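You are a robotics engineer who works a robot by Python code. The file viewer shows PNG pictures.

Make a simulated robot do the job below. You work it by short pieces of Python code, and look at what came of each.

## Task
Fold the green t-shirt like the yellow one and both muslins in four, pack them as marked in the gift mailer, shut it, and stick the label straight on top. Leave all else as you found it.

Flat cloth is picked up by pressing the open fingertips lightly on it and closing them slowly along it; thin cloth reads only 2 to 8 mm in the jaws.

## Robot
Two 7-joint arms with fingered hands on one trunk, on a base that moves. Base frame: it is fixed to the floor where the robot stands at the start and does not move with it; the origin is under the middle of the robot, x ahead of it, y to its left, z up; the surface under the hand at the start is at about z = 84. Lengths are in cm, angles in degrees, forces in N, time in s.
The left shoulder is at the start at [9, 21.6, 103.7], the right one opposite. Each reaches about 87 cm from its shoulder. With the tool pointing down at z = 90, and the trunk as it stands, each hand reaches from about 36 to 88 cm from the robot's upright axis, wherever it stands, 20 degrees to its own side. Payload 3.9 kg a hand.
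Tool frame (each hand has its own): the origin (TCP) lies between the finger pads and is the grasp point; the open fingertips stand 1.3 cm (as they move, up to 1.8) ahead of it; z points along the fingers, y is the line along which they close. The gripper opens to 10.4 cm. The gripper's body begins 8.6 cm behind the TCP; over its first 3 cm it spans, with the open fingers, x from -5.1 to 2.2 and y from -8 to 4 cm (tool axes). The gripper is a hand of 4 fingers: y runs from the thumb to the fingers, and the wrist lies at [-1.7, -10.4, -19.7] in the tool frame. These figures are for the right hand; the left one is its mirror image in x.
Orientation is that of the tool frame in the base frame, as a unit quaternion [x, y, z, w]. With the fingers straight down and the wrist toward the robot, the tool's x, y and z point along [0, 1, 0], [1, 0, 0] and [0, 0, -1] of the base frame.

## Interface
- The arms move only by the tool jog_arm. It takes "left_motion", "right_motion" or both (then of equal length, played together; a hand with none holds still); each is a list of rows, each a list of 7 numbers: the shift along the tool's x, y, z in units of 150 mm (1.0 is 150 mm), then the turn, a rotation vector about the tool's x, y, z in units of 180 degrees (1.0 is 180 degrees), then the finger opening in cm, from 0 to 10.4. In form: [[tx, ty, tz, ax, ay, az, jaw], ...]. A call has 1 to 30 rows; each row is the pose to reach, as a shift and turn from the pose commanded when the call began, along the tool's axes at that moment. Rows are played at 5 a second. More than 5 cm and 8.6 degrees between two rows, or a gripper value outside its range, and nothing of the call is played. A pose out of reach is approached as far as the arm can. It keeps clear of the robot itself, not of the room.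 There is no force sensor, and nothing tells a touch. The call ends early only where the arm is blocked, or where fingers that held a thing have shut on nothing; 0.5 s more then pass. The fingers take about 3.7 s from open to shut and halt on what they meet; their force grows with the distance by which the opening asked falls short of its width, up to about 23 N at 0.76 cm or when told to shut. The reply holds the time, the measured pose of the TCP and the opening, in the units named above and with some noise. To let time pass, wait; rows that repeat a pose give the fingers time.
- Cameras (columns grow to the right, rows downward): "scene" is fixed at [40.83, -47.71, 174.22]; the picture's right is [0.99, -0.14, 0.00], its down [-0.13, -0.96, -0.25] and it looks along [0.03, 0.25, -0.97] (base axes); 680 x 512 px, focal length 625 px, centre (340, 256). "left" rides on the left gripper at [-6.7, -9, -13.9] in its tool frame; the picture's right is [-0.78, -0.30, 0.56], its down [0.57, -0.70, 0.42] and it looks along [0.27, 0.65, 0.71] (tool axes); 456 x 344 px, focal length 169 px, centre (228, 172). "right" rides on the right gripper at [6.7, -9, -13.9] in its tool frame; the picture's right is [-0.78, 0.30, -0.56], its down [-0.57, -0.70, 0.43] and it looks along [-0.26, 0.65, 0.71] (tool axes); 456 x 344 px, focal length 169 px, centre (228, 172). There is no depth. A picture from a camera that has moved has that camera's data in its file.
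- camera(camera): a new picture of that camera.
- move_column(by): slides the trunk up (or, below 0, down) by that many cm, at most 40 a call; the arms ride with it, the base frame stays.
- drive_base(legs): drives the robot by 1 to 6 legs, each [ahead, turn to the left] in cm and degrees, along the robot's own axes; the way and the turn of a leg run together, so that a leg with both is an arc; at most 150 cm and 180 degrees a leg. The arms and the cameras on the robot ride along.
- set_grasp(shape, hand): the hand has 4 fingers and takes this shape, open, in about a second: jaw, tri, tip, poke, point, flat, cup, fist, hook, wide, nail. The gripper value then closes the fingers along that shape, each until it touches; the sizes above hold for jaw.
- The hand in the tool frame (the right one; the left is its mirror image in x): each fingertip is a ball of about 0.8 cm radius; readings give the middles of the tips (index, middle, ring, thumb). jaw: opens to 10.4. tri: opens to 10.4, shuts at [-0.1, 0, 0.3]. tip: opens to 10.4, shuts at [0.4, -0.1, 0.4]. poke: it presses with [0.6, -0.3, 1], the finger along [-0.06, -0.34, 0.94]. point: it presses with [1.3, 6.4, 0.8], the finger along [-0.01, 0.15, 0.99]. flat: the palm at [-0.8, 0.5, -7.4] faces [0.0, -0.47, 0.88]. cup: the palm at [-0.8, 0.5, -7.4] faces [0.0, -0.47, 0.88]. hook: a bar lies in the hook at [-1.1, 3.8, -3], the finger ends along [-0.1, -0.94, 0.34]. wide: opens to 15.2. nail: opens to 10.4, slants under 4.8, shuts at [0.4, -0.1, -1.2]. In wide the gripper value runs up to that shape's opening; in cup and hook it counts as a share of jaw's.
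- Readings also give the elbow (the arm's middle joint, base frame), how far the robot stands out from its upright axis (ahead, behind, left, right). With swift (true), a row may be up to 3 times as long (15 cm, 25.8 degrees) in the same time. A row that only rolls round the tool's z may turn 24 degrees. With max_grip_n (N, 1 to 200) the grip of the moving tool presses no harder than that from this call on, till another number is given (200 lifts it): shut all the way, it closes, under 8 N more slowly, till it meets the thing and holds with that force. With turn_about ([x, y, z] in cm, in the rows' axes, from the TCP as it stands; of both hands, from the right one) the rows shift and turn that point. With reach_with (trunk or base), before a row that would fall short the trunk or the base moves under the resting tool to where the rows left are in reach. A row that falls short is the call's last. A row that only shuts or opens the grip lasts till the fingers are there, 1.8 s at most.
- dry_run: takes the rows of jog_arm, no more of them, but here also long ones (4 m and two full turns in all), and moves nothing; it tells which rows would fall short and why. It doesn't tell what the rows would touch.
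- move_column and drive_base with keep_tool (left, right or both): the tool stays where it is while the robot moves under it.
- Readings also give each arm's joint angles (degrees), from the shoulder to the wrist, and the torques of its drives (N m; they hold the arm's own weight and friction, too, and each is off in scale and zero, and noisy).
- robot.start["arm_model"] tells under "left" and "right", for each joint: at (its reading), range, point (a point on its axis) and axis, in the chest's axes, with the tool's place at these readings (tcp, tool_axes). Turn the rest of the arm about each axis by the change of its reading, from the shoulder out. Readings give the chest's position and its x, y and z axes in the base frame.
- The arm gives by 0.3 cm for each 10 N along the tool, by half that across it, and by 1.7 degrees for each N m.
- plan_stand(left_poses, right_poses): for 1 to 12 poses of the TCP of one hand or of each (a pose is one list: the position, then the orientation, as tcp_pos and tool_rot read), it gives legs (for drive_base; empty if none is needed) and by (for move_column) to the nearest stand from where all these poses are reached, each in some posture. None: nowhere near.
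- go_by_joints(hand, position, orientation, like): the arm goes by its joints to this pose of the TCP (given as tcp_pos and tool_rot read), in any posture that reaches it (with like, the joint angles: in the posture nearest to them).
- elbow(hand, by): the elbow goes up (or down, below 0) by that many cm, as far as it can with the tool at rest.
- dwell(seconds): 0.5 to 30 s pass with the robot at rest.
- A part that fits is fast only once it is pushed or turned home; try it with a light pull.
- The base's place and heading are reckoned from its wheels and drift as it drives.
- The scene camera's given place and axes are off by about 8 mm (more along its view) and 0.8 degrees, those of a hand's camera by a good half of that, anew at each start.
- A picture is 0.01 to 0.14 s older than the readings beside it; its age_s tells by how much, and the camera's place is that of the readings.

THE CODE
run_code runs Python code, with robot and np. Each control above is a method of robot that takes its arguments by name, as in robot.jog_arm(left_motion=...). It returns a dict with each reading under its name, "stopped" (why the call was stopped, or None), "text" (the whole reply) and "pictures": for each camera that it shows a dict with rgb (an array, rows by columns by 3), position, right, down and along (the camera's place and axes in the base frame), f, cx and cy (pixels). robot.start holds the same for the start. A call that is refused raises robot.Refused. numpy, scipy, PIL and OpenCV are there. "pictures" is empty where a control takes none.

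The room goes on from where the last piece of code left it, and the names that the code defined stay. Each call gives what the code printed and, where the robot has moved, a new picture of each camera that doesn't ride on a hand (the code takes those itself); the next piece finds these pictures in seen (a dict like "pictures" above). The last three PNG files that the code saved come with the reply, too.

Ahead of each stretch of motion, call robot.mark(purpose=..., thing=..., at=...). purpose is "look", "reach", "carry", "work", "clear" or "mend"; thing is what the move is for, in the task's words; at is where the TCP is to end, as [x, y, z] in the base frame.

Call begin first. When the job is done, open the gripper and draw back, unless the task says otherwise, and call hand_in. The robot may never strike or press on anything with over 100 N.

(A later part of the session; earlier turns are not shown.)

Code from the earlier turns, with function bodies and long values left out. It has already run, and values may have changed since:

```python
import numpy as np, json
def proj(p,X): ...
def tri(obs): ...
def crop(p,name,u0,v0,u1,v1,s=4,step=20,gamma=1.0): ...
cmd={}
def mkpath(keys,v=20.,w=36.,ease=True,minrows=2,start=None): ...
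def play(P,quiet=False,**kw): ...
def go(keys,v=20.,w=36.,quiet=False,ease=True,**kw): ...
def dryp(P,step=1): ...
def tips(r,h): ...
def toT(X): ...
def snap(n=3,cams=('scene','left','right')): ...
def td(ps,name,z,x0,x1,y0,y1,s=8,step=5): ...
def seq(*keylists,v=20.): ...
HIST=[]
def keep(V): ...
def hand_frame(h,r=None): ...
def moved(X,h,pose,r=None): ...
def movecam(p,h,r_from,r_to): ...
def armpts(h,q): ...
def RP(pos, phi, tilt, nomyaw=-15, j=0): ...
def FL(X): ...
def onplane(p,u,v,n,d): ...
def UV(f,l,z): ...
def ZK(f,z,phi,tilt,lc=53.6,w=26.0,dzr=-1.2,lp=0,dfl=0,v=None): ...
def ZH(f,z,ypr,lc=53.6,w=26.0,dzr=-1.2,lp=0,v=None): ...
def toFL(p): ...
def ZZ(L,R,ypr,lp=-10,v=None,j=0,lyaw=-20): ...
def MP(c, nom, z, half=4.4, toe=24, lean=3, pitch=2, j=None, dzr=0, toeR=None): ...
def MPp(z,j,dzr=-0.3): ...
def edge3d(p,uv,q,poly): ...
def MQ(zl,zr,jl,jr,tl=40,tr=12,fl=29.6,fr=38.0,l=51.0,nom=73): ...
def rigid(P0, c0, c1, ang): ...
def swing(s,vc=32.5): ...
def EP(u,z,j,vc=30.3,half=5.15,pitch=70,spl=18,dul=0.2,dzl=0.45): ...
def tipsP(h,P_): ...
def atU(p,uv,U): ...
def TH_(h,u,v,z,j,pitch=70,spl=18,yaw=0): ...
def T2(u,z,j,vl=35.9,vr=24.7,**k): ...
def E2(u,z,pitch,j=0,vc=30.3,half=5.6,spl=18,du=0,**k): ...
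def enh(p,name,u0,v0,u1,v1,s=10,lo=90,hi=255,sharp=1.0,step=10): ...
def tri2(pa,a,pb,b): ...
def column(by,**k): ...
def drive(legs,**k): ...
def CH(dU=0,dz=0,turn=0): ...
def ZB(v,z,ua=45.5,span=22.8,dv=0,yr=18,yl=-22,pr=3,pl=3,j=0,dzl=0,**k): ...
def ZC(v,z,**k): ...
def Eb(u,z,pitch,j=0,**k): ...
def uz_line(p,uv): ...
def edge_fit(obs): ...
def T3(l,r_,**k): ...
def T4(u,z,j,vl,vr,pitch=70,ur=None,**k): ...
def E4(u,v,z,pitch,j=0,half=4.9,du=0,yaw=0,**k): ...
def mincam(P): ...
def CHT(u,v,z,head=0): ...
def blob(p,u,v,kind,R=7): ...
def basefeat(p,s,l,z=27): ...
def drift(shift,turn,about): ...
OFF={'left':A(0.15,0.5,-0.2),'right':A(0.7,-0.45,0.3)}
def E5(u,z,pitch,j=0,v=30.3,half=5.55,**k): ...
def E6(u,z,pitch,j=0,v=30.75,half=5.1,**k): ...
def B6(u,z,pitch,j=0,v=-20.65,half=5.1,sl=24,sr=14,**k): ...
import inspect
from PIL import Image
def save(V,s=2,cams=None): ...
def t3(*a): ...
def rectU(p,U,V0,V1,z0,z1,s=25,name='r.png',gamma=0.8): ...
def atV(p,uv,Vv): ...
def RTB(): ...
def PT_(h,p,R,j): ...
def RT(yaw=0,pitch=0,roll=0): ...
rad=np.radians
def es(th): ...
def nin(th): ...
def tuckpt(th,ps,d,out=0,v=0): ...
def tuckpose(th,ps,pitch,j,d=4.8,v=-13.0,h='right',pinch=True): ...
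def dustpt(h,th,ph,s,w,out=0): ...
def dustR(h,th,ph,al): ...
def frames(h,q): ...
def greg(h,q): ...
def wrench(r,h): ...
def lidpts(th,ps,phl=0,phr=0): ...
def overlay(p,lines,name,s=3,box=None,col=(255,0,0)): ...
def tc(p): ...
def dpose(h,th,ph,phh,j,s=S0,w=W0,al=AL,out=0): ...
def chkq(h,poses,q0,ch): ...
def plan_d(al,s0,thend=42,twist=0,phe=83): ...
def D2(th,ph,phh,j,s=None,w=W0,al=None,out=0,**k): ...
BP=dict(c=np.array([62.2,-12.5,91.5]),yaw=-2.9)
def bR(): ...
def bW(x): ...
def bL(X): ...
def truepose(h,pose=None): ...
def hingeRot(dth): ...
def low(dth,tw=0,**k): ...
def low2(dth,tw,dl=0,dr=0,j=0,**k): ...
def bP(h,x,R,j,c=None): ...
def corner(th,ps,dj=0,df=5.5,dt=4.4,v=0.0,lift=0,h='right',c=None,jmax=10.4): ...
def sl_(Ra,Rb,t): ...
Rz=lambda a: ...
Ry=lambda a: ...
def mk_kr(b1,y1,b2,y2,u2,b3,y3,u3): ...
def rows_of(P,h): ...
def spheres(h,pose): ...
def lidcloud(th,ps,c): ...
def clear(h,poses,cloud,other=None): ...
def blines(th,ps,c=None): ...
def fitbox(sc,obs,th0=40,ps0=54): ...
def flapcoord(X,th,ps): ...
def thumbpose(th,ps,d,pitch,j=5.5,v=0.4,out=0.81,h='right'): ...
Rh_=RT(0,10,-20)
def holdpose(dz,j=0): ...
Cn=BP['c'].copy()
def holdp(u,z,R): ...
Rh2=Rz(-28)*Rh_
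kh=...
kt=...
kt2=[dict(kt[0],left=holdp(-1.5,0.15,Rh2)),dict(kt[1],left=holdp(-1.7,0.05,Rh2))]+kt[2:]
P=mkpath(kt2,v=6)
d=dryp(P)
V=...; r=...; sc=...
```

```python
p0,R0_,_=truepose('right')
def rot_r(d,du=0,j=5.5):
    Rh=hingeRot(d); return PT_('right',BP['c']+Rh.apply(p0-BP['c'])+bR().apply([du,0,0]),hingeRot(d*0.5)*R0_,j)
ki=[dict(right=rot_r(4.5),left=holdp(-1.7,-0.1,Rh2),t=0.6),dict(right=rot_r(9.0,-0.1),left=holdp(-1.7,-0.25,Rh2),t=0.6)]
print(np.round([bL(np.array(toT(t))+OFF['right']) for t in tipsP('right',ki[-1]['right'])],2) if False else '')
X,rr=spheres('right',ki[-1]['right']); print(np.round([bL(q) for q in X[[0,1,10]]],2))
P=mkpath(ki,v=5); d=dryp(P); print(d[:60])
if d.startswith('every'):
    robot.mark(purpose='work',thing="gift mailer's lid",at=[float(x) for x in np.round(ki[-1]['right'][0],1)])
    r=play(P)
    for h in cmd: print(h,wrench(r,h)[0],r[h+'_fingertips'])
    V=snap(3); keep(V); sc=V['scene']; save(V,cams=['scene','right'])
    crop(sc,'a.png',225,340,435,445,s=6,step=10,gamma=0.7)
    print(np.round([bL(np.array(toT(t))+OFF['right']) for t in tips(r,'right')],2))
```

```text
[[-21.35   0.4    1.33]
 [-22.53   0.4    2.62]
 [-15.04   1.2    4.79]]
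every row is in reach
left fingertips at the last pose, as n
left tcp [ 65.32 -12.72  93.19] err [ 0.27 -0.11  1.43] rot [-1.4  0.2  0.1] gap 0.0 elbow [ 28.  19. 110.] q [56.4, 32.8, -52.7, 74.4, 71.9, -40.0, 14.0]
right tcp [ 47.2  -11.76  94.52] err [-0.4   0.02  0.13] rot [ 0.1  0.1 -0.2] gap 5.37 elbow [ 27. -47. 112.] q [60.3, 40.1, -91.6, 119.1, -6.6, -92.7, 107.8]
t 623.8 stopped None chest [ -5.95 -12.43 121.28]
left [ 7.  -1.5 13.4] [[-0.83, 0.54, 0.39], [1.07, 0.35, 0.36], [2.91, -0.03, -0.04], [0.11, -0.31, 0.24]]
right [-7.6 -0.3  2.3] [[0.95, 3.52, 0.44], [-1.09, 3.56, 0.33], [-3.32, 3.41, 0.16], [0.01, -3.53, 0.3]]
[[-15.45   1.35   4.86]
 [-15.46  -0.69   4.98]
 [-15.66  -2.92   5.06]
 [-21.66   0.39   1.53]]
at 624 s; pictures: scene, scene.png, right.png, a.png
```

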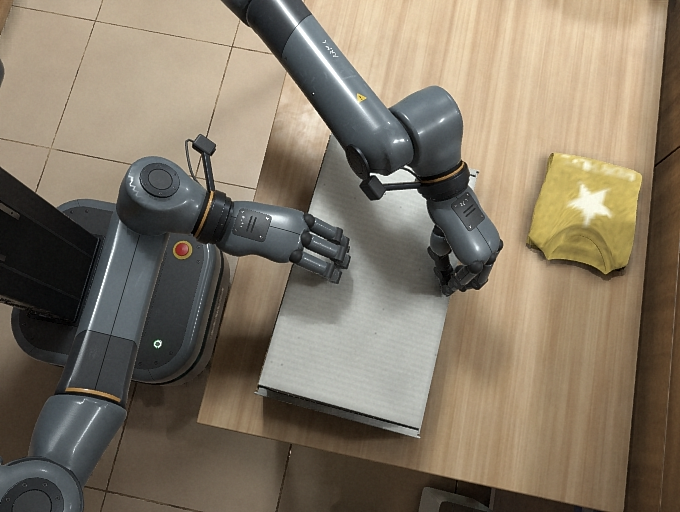

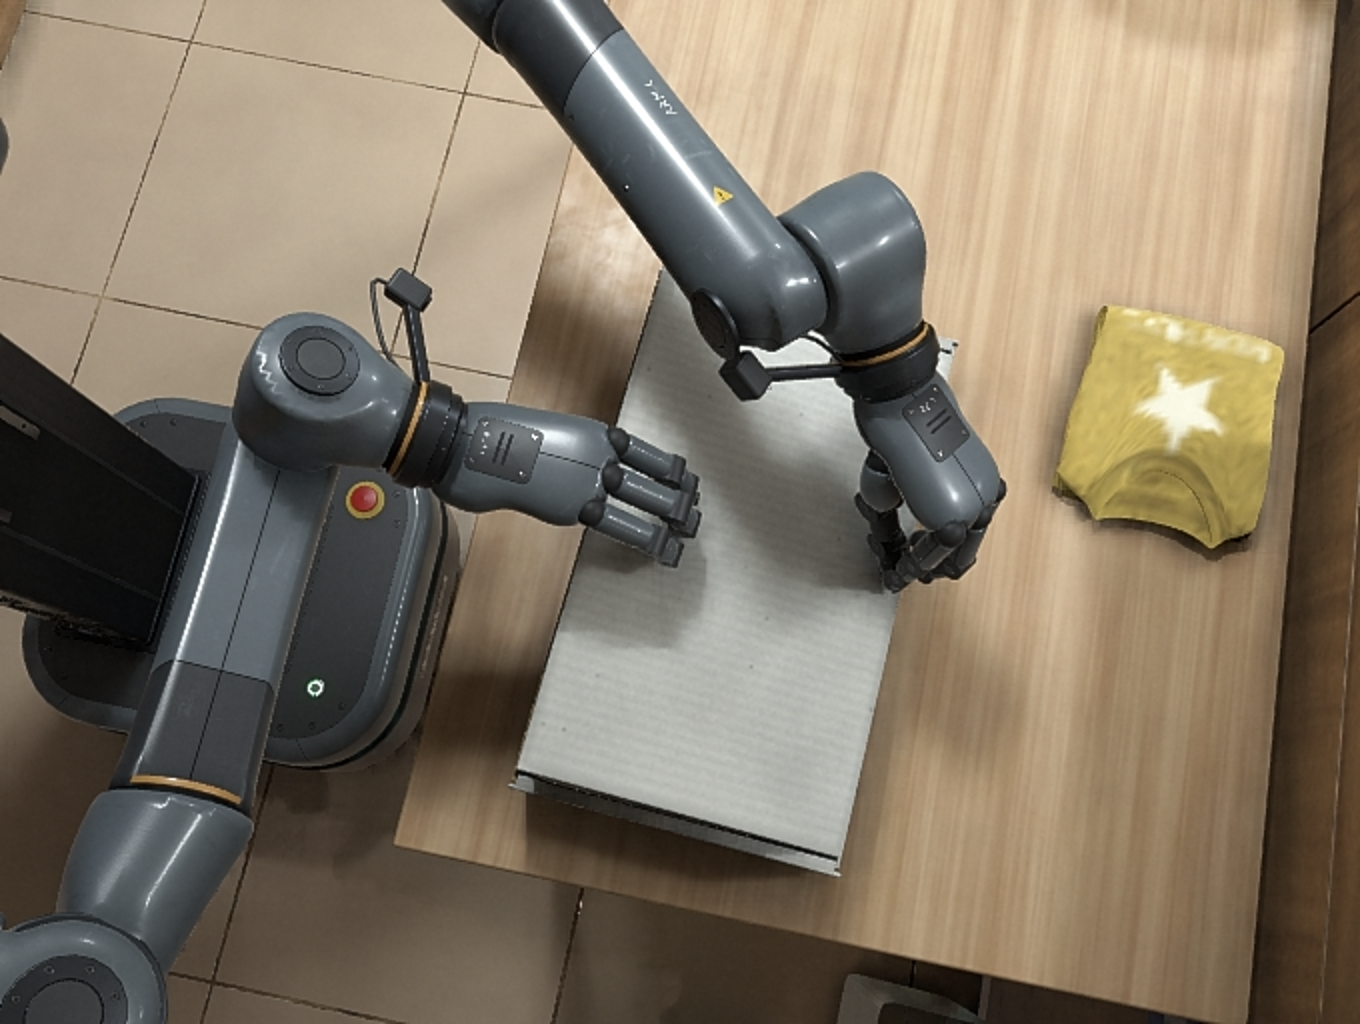

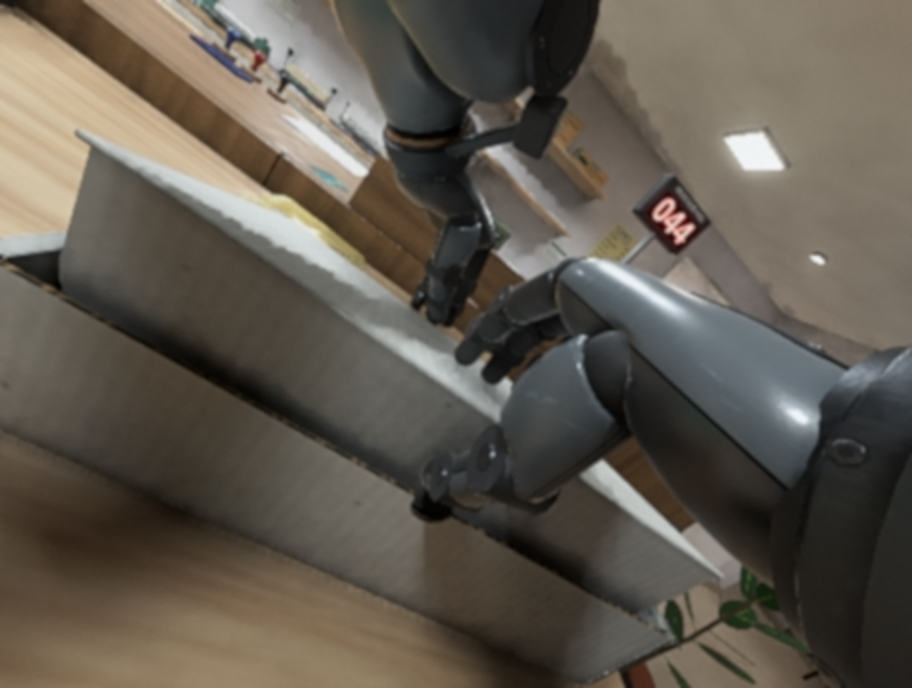

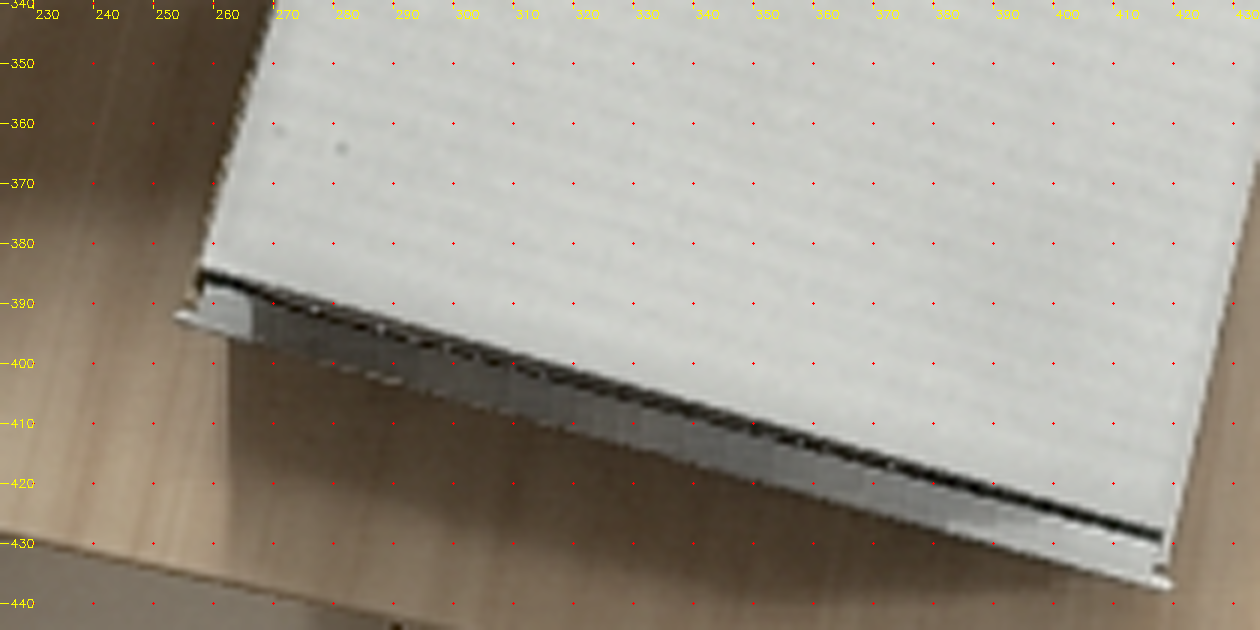

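```python
def fingp(u,z,pitch,j,v=0.4):
    R=RT(0,pitch,0); return bP('right',np.array([u,v,z])-R.apply([0,0.8+j/2,0.4]),R,j)
kp=[dict(right=rot_r(10.8,-0.15),t=0.4),
    dict(right=fingp(-15.6,4.05,19,7.6),left=holdp(-1.5,1.0,Rh2),t=0.8),
    dict(right=fingp(-15.9,2.6,18,8.0),left=holdp(-1.8,4.5,Rh2),t=0.6),
    dict(right=fingp(-16.1,1.0,17,8.0),left=bP('left',[-5,10,9],RT(-20,10,-22),1.5),t=0.6),
    dict(right=fingp(-16.1,0.15,17,8.0),left=bP('left',[-10,21,11],RT(-8,10,-25),3),t=0.6)]
P=mkpath(kp,v=18); d=dryp(P); print(d[:160])
if d.startswith('every'):
    robot.mark(purpose='work',thing="gift mailer's lid",at=[float(x) for x in np.round(kp[-1]['right'][0],1)])
    r=play(P)
    for h in cmd: print(h,wrench(r,h)[0],r[h+'_fingertips'])
    V=snap(3); keep(V); sc=V['scene']; save(V)
    print(np.round([bL(np.array(toT(t))+OFF['right']) for t in tips(r,'right')],2))
```

```text
every row is in reach
left fingertips at the last pose, as now bent (base frame): [[57.3, -14.3, 102.7], [58.1, -12.9, 102.0], [58.8, -11.2, 101.5], [57.0, -13.
left tcp [ 57.62   7.18 102.76] err [-0.07 -0.1   0.06] rot [ 0.1 -0.1 -0.2] gap 2.98 elbow [ 15.  35. 115.] q [36.4, 71.5, -35.7, 111.1, 73.4, -41.9, 38.5]
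right tcp [ 45.26 -11.63  90.55] err [ 0.14 -0.01  0.42] rot [-0.9  0.1  0.1] gap 8.01 elbow [ 27. -47. 110.] q [57.5, 39.7, -89.1, 119.7, 2.6, -90.5, 105.9]
t 628.1 stopped None chest [ -5.7  -12.45 121.1 ]
left [-2.6  0.6  0.8] [[-0.93, 2.27, 0.39], [1.09, 2.25, 0.39], [3.12, 2.27, 0.02], [0.08, -2.3, 0.31]]
right [ 0.8 -1.1  7.7] [[1.12, 4.71, 0.4], [-1.08, 4.84, 0.43], [-3.34, 4.7, 0.17], [0.09, -4.92, 0.36]]
[[-16.06   1.51   0.62]
 [-15.93  -0.69   0.63]
 [-16.15  -2.95   0.83]
 [-25.24   0.5   -2.31]]
at 628 s; pictures: scene, scene.png, left.png, right.png
```

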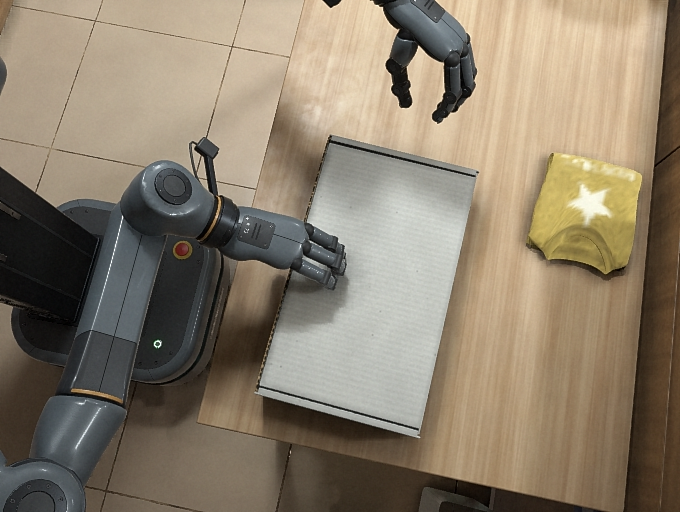

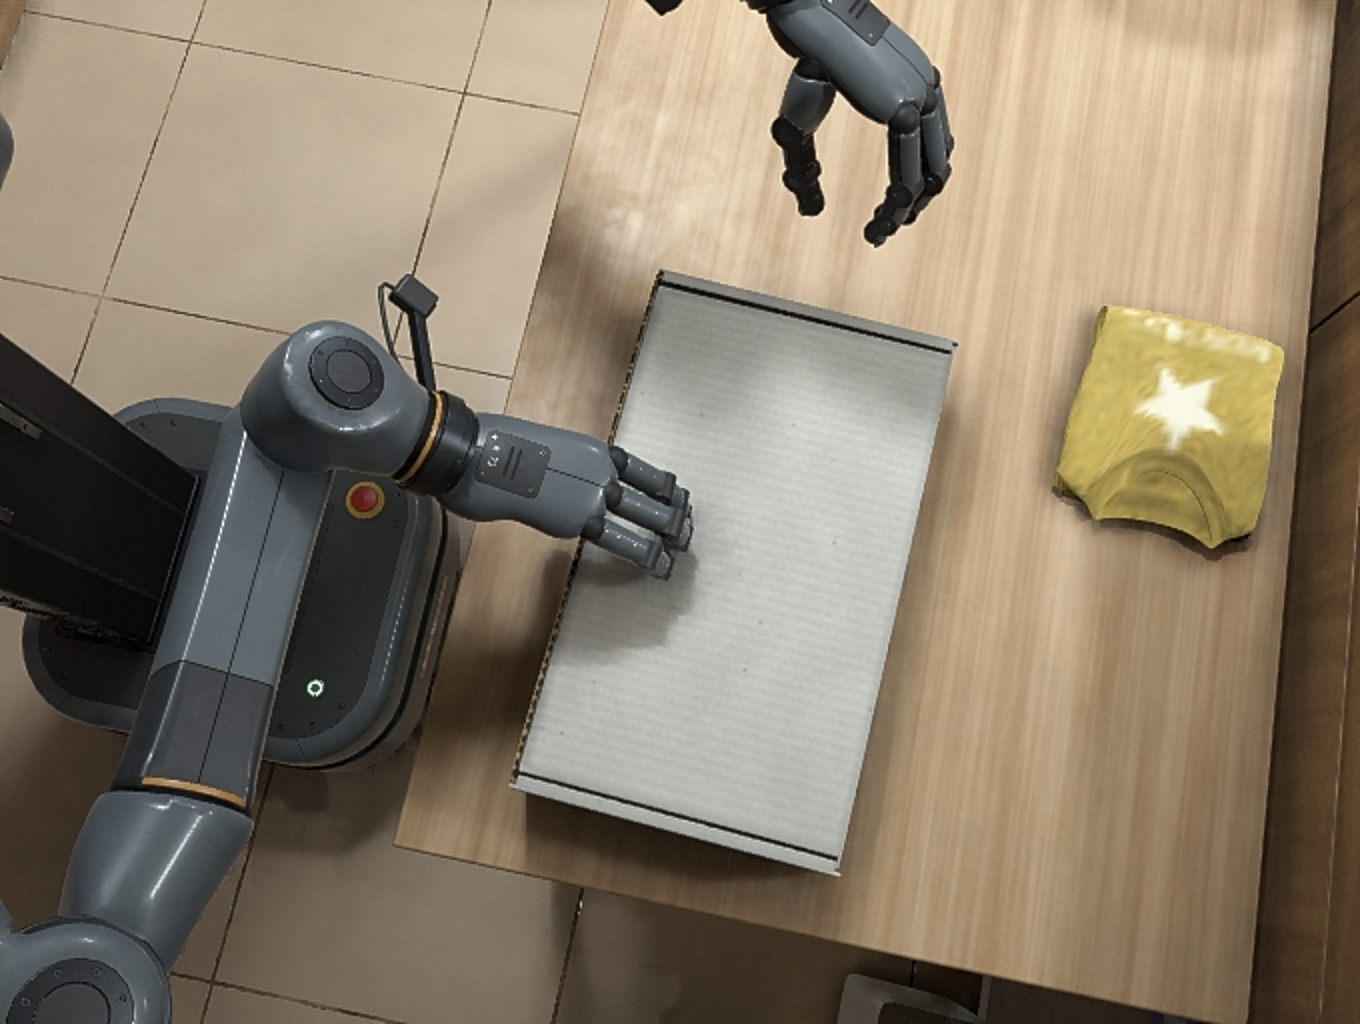

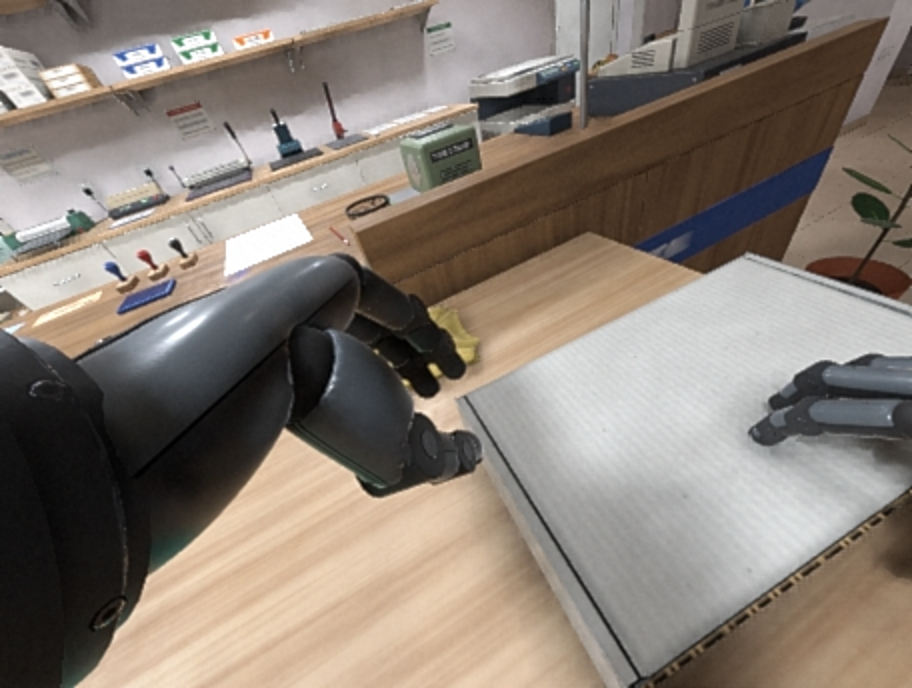

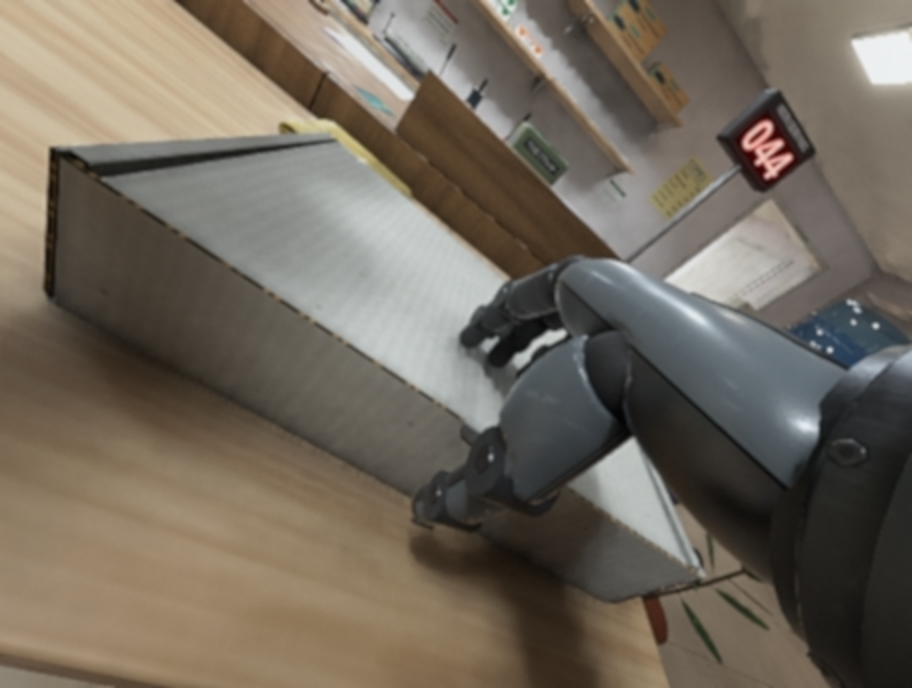

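```python
Lc=np.array([85,53,91.])
cands=[]
for i,H_ in enumerate(HIST):
    for c in ('left','right'):
        if c in H_ and isinstance(H_[c],dict):
            p=H_[c]; X=Lc-np.array(p['position']); dd=X@np.array(p['along'])
            if dd>5:
                u,v=np.array(proj(p,Lc))[:2]
                if 15<u<441 and 15<v<329:
                    patch=p['rgb'][int(v)-2:int(v)+3,int(u)-2:int(u)+3].mean()
                    if patch>150: cands.append((round(np.linalg.norm(X),1),i,c,round(u),round(v),np.round(p['position']).tolist(),round(dd,1)))
cands.sort(key=lambda a:a[-1])
for c_ in cands[:24]: print(c_)
tiles=[]
for _,i,c,u,v,_,_ in cands[:12]:
    im=Image.fromarray(np.clip(HIST[i][c]['rgb'],0,255).astype(np.uint8)).crop((u-45,v-35,u+45,v+35)).resize((450,350),Image.BICUBIC); tiles.append(np.array(im))
while len(tiles)<12: tiles.append(np.zeros_like(tiles[0]))
Image.fromarray(np.vstack([np.hstack(tiles[k*3:k*3+3]) for k in range(4)])).save('a.png')
```

```text
(np.float64(34.6), 66, 'left', 228, 32, [55.0, 68.0, 100.0], np.float64(26.6))
(np.float64(40.1), 35, 'left', 93, 79, [47.0, 50.0, 104.0], np.float64(28.7))
(np.float64(37.2), 67, 'left', 182, 63, [50.0, 61.0, 99.0], np.float64(30.5))
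(np.float64(48.5), 74, 'right', 374, 26, [40.0, 67.0, 104.0], np.float64(30.7))
(np.float64(44.5), 52, 'left', 341, 60, [64.0, 85.0, 114.0], np.float64(32.4))
(np.float64(44.5), 53, 'left', 341, 60, [64.0, 85.0, 114.0], np.float64(32.4))
(np.float64(39.0), 65, 'left', 161, 96, [54.0, 75.0, 100.0], np.float64(33.4))
(np.float64(43.4), 34, 'left', 118, 91, [45.0, 51.0, 107.0], np.float64(33.7))
(np.float64(39.1), 51, 'left', 267, 104, [51.0, 66.0, 105.0], np.float64(35.5))
(np.float64(53.2), 10, 'right', 363, 50, [39.0, 32.0, 108.0], np.float64(36.2))
(np.float64(53.3), 11, 'right', 363, 49, [39.0, 32.0, 108.0], np.float64(36.2))
(np.float64(37.9), 51, 'right', 262, 136, [50.0, 59.0, 104.0], np.float64(36.4))
(np.float64(44.9), 33, 'left', 141, 92, [44.0, 52.0, 109.0], np.float64(36.9))
(np.float64(47.6), 17, 'left', 123, 85, [41.0, 67.0, 102.0], np.float64(37.0))
(np.float64(47.6), 18, 'left', 123, 85, [41.0, 67.0, 102.0], np.float64(37.0))
(np.float64(47.2), 44, 'left', 170, 56, [41.0, 38.0, 99.0], np.float64(37.4))
(np.float64(49.3), 24, 'left', 119, 82, [37.0, 59.0, 99.0], np.float64(37.8))
(np.float64(50.5), 21, 'left', 104, 91, [37.0, 53.0, 108.0], np.float64(38.0))
(np.float64(47.8), 43, 'left', 181, 59, [40.0, 40.0, 101.0], np.float64(38.7))
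(np.float64(46.0), 57, 'right', 323, 124, [45.0, 74.0, 101.0], np.float64(38.9))
(np.float64(58.4), 43, 'right', 401, 206, [35.0, 24.0, 101.0], np.float64(40.5))
(np.float64(49.8), 19, 'left', 136, 98, [37.0, 64.0, 101.0], np.float64(40.8))
(np.float64(49.8), 20, 'left', 136, 98, [37.0, 64.0, 101.0], np.float64(40.8))
(np.float64(62.8), 91, 'left', 32, 157, [51.0, 10.0, 122.0], np.float64(40.9))
at 628 s; pictures: a.png
```

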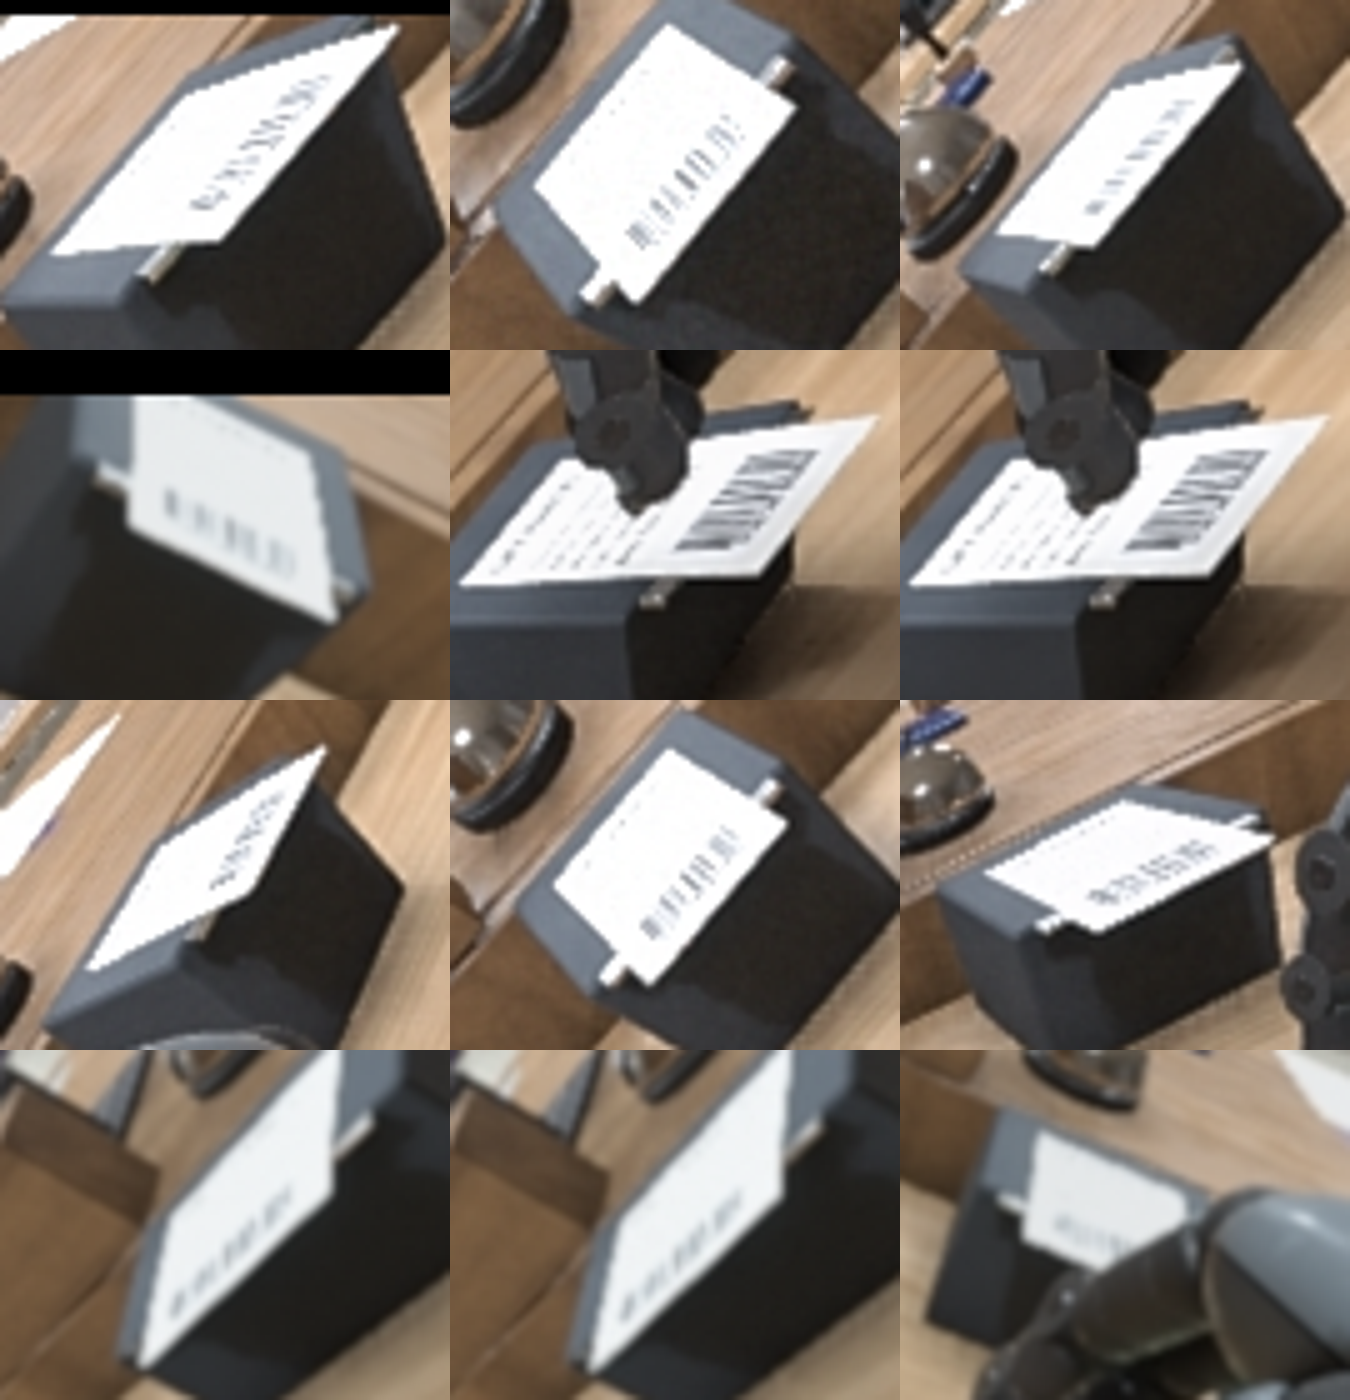

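```python
ob={66:((228,32),(0,0),[(220,240),(398,27),(52,252),(185,97)]),35:((93,79),(450,0),[(638,305),(795,105),(535,187),(668,25)]),67:((182,63),(900,0),[(1092,247),(1243,62),(997,235),(1125,88)]),
52:((341,60),(450,350),[(762,575),(878,415),(460,583),None]),65:((161,96),(0,700),[(252,897),(327,745),(87,970),(158,848)]),34:((118,91),(450,700),[(650,985),(788,820),(553,885),(670,750)]),51:((267,104),(900,700),[(1100,935),(1275,835),(985,873),(1127,800)])}
LB=[]
for k,n in enumerate(['NL','NR','FL','FR']):
    a=[(tc(HIST[i]['left']),c[0]-45+(q[k][0]-o[0])/5,c[1]-35+(q[k][1]-o[1])/5) for i,(c,o,q) in ob.items() if q[k]]
    X,res=tri(a); LB.append(X); print(n,np.round(X,2),np.round(np.abs(res).max(),1))
LB=np.array(LB); print('w',np.linalg.norm(LB[0]-LB[1]),np.linalg.norm(LB[2]-LB[3]),'l',np.linalg.norm(LB[0]-LB[2]),np.linalg.norm(LB[1]-LB[3]))
overlay(tc(HIST[89]['left']),[[LB[0],LB[1],LB[3],LB[2],LB[0]]],'a.png',s=8,box=(20,100,140,175))
td([tc(HIST[52]['left'])],'b.png',float(LB[:,2].mean()),74,98,42,64,s=40,step=5)
```

```text
NL [80.23 56.94 91.22] 1.0
NR [80.94 49.1  91.22] 1.4
FL [91.65 57.51 91.42] 1.0
FR [92.36 49.72 91.28] 1.7
w 7.865218715294947 7.817740705400092 l 11.441902303431062 11.440283318710074
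at 628 s; pictures: a.png, b.png
```

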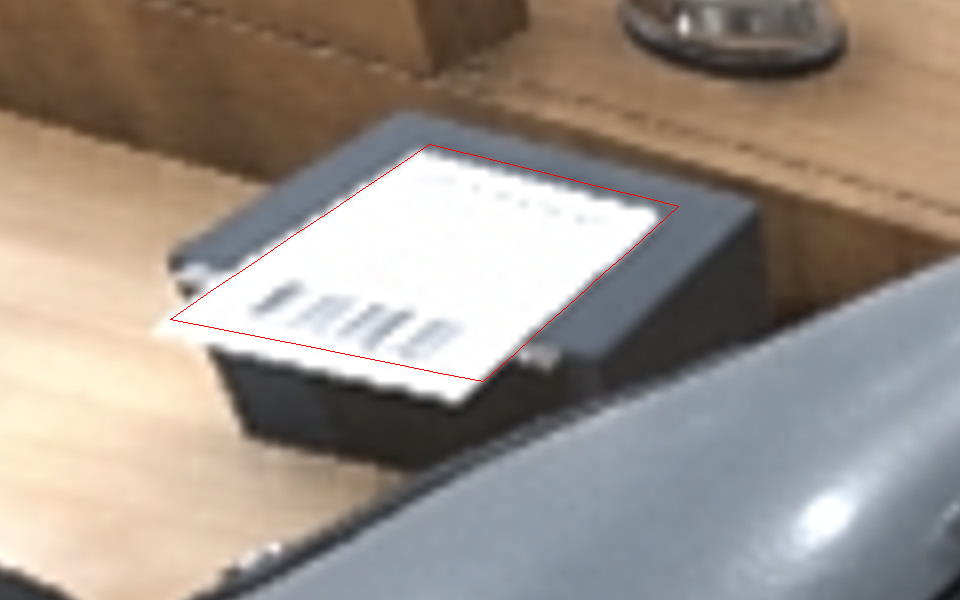

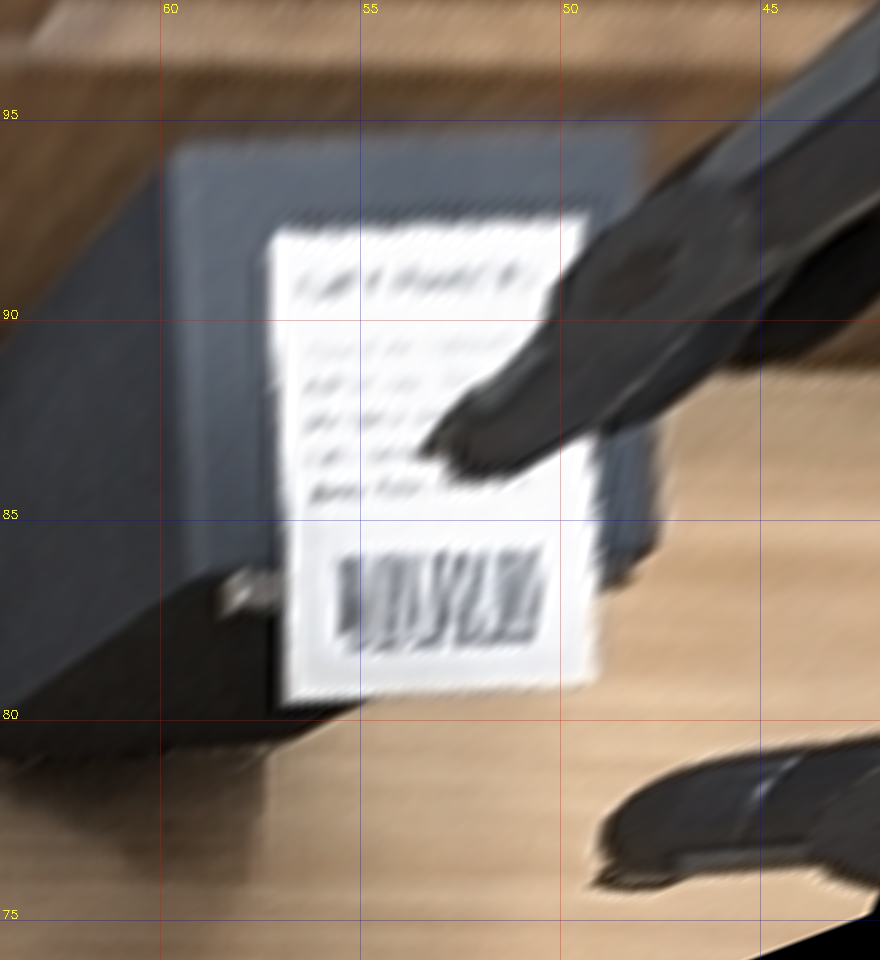

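```python
def armgeo(h,q,ch):
    "wrist centre, q6 axis, elbow in table frame"
    F,tcp=frames(h,q)
    return F,tcp
st=HIST[94]['scene']['state']
for i in range(88,len(HIST)):
    s=HIST[i]['scene']['state']; F,tcp=frames('right',s['right_joint angles']); print(i,s['time_s'],np.round(F[5][0],2),np.round(F[5][1],1),s['right_joint angles'][5])
print(CHT(2.8,19.5,121.2,76))
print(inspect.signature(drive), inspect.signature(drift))
```

```text
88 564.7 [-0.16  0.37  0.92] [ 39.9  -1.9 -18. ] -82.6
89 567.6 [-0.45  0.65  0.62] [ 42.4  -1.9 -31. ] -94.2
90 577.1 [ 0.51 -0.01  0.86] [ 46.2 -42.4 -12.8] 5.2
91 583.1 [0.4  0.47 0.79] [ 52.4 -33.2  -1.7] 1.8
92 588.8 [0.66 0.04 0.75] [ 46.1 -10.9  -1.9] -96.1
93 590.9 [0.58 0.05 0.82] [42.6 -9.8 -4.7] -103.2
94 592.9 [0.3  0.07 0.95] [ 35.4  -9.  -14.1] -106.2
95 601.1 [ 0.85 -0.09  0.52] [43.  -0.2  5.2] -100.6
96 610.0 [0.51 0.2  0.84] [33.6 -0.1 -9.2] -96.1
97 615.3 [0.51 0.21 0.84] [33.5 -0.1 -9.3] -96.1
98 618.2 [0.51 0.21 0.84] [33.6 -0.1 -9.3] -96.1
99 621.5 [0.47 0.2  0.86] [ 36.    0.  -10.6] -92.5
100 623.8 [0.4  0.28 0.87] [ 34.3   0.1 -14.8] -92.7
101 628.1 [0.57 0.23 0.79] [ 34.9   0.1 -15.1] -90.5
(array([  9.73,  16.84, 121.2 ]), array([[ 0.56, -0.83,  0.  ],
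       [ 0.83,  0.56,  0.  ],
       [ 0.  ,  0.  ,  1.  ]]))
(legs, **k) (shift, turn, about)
at 628 s; pictures: none, as the robot has not moved
```

```python
def lobe(h,q,ch):
    F,tcp=frames(h,q); a=F[5][0]*(1 if h=='right' else -1); w=F[5][1]
    c,Rc=ch; W=c+Rc@w; a=Rc@a
    end=W-8.8*a; rad_=3.3*np.sqrt(max(0,1-a[2]**2))
    return np.round(toT(W),1),round(min(end[2]-rad_,W[2]-5),1)
LG=np.array([81.9,53.0,91.25])
def LP(dx,dz,yaw,pitch,j,dv=0):
    e=np.array([np.cos(rad(3)),np.sin(rad(3)),0]); n=np.array([-e[1],e[0],0])
    return PT_('right',LG+dx*e+dv*n+[0,0,dz],RT(yaw,pitch,0),j)
q_now=r['right_joint angles']
for S_,hd in (((2.8,19.5),76),((3,19.5),60),((2,24),65),((0,26),50)):
    ch=CHT(S_[0],S_[1],121.2,hd)
    for yaw in (3,18):
        # rotate the present pose into the new stand as the IK seed path
        poses=[LP(-18,9,yaw+25,35,2.5,-2),LP(-10,4,yaw+10,45,2.5),LP(-4,1,yaw,50,2.5),LP(0,0,yaw,50,0),LP(5,9,yaw,50,0)]
        E,Q=chkq('right',poses,q_now,ch)
        print(S_,hd,yaw,'e',E.max(),Q[3].astype(int),lobe('right',Q[3],ch),Q[4].astype(int))
    for hd2 in (0,-15):
        ch=CHT(S_[0],S_[1],121.2,hd2)
        for yaw in (-4,11):
            poses=[PT_('right',[55,-13,103],RT(yaw,50,0),0),PT_('right',[51,-13,93.6],RT(yaw,55,0),0),PT_('right',[45,-13,95],RT(yaw,50,0),3),PT_('right',[56,-13,92],RT(yaw,20,0),0)]
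            E,Q=chkq('right',poses,q_now,ch)
            print('    place',hd2,yaw,'e',E.max(),Q[1].astype(int),lobe('right',Q[1],ch),Q[2].astype(int))
```

```text
(2.8, 19.5) 76 3 e 0.0 [ 34  82 -81  84  -3 -83 139] (array([59.8, 50.7, 95.8]), np.float64(87.5)) [ 41  91 -82  85   1 -75 133]
(2.8, 19.5) 76 18 e 0.01 [ 34  89 -88  87 -16 -71 149] (array([60.9, 45.4, 95.5]), np.float64(88.1)) [ 41  99 -89  88 -13 -60 144]
    place 0 -4 e 0.01 [ 30  94 -92 120 -67 -74 149] (array([ 28.2, -12.9,  95.8]), np.float64(88.5)) [ 26 104 -94 131 -69 -74 150]
    place 0 11 e 0.01 [ 31  99 -90 114 -85 -63 167] (array([ 28.9, -18.3,  95.9]), np.float64(90.7)) [ 27 110 -92 125 -87 -63 167]
    place -15 -4 e 0.01 [ 35  77 -84 113 -68 -59 140] (array([ 28.3, -12.9,  95.8]), np.float64(87.7)) [ 32  88 -86 126 -67 -60 139]
    place -15 11 e 0.02 [ 16  78 -55 107 -98 -36 165] (array([ 28.9, -18.5,  96. ]), np.float64(90.6)) [  7  90 -51 119 -92 -37 162]
(3, 19.5) 60 3 e 0.02 [ 48  59 -83  70 -10 -80 128] (array([59.9, 50.6, 95.7]), np.float64(86.8)) [ 55  66 -83  72  -4 -74 122]
(3, 19.5) 60 18 e 0.01 [ 43  67 -81  75 -23 -66 134] (array([61.3, 45.2, 95.5]), np.float64(86.9)) [ 50  75 -81  77 -16 -58 128]
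    place 0 -4 e 0.01 [ 30  94 -92 120 -67 -74 149] (array([ 28.4, -12.9,  95.8]), np.float64(88.5)) [ 26 104 -94 132 -70 -75 150]
    place 0 11 e 0.01 [ 31  99 -90 114 -85 -63 167] (array([ 29.1, -18.3,  95.9]), np.float64(90.7)) [ 27 110 -92 125 -87 -63 167]
    place -15 -4 e 0.01 [ 35  77 -84 113 -68 -60 140] (array([ 28.5, -12.9,  95.8]), np.float64(87.7)) [ 32  88 -86 126 -67 -60 139]
    place -15 11 e 0.02 [ 16  78 -56 107 -97 -37 165] (array([ 28.8, -18.4,  95.6]), np.float64(90.0)) [  7  91 -52 119 -92 -38 162]
(2, 24) 65 3 e 0.0 [ 40  73 -82  81  -9 -81 134] (array([59.7, 50.7, 95.3]), np.float64(86.7)) [ 48  82 -83  83  -4 -74 128]
(2, 24) 65 18 e 0.01 [ 37  81 -85  84 -22 -67 143] (array([61.1, 44.6, 94.9]), np.float64(87.0)) [ 46  90 -85  85 -17 -58 138]
    place 0 -4 e 0.01 [ 30  98 -92 116 -69 -70 158] (array([ 27.9, -12.6,  95.8]), np.float64(89.3)) [ 27 109 -94 126 -72 -70 159]
    place 0 11 e 3.15 [ 27 101 -85 108 -89 -61 171] (array([ 28.9, -18.3,  95.8]), np.float64(90.8)) [ 25 112 -88 119 -90 -62 171]
    place -15 -4 e 0.01 [ 30  80 -76 109 -73 -53 148] (array([ 28.2, -12.5,  96. ]), np.float64(88.5)) [ 26  92 -77 121 -71 -53 147]
    place -15 11 e 1.09 [  53   84 -100  102  -90  -51  171] (array([ 28.6, -18.1,  95.5]), np.float64(90.5)) [  61   96 -111  114  -91  -50  171]
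(0, 26) 50 3 e 0.01 [ 50  53 -83  65 -15 -73 127] (array([59.8, 50.4, 95.4]), np.float64(86.4)) [ 58  59 -83  66  -9 -67 120]
(0, 26) 50 18 e 0.0 [ 45  61 -79  69 -30 -58 133] (array([61.4, 45. , 95.6]), np.float64(87.0)) [ 53  67 -79  70 -22 -50 127]
    place 0 -4 e 0.02 [ 31  98 -90 111 -69 -67 161] (array([ 28.3, -13. ,  95.9]), np.float64(90.0)) [ 27 109 -92 123 -71 -67 162]
    place 0 11 e 4.79 [ 30 100 -86 103 -90 -59 171] (array([ 28.9, -18.4,  95.8]), np.float64(90.8)) [ 27 111 -88 114 -91 -59 171]
    place -15 -4 e 0.01 [ 27  78 -69 104 -75 -48 151] (array([ 28.3, -12.4,  96. ]), np.float64(88.8)) [ 23  91 -70 117 -71 -48 150]
    place -15 11 e 3.08 [  59   82 -104   97  -90  -51  171] (array([ 29.2, -17.8,  96. ]), np.float64(91.0)) [  71   93 -120  109  -91  -50  171]
at 628 s; pictures: none, as the robot has not moved
```

```python
kl=[dict(right=fingp(-16.3,3.0,18,7.6),t=0.6),dict(right=PT_('right',[46,-22,100.5],RT(-10,26,0),5.5)),dict(right=PT_('right',[48,-48,102],RT(-36,35,0),2.6))]
P=mkpath(kl,v=24); d=dryp(P); print(d[:100])
if d.startswith('every'):
    robot.mark(purpose='clear',thing="gift mailer's lid",at=[float(x) for x in np.round(kl[-1]['right'][0],1)])
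    r=play(P)
    V=snap(4); keep(V); sc=V['scene']; save(V,cams=['scene'])
    crop(V['left'],'a.png',215,110,456,344,s=5,step=20)
    crop(V['right'],'b.png',0,0,456,344,s=3,step=20)
```

```text
every row is in reach
right fingertips at the last pose, as now bent (base frame): [[32.3, -64.3, 10
right tcp [ 47.51 -47.64 101.47] err [ 0.11 -0.09 -0.03] rot [-0.1  0.2 -0. ] gap 2.64 elbow [ 10. -63. 124.] q [47.9, 94.4, -80.9, 136.9, -3.1, -85.9, 120.1]
t 631.8 stopped None chest [ -5.64 -12.42 121.14]
at 632 s; pictures: scene, scene.png, a.png, b.png
```

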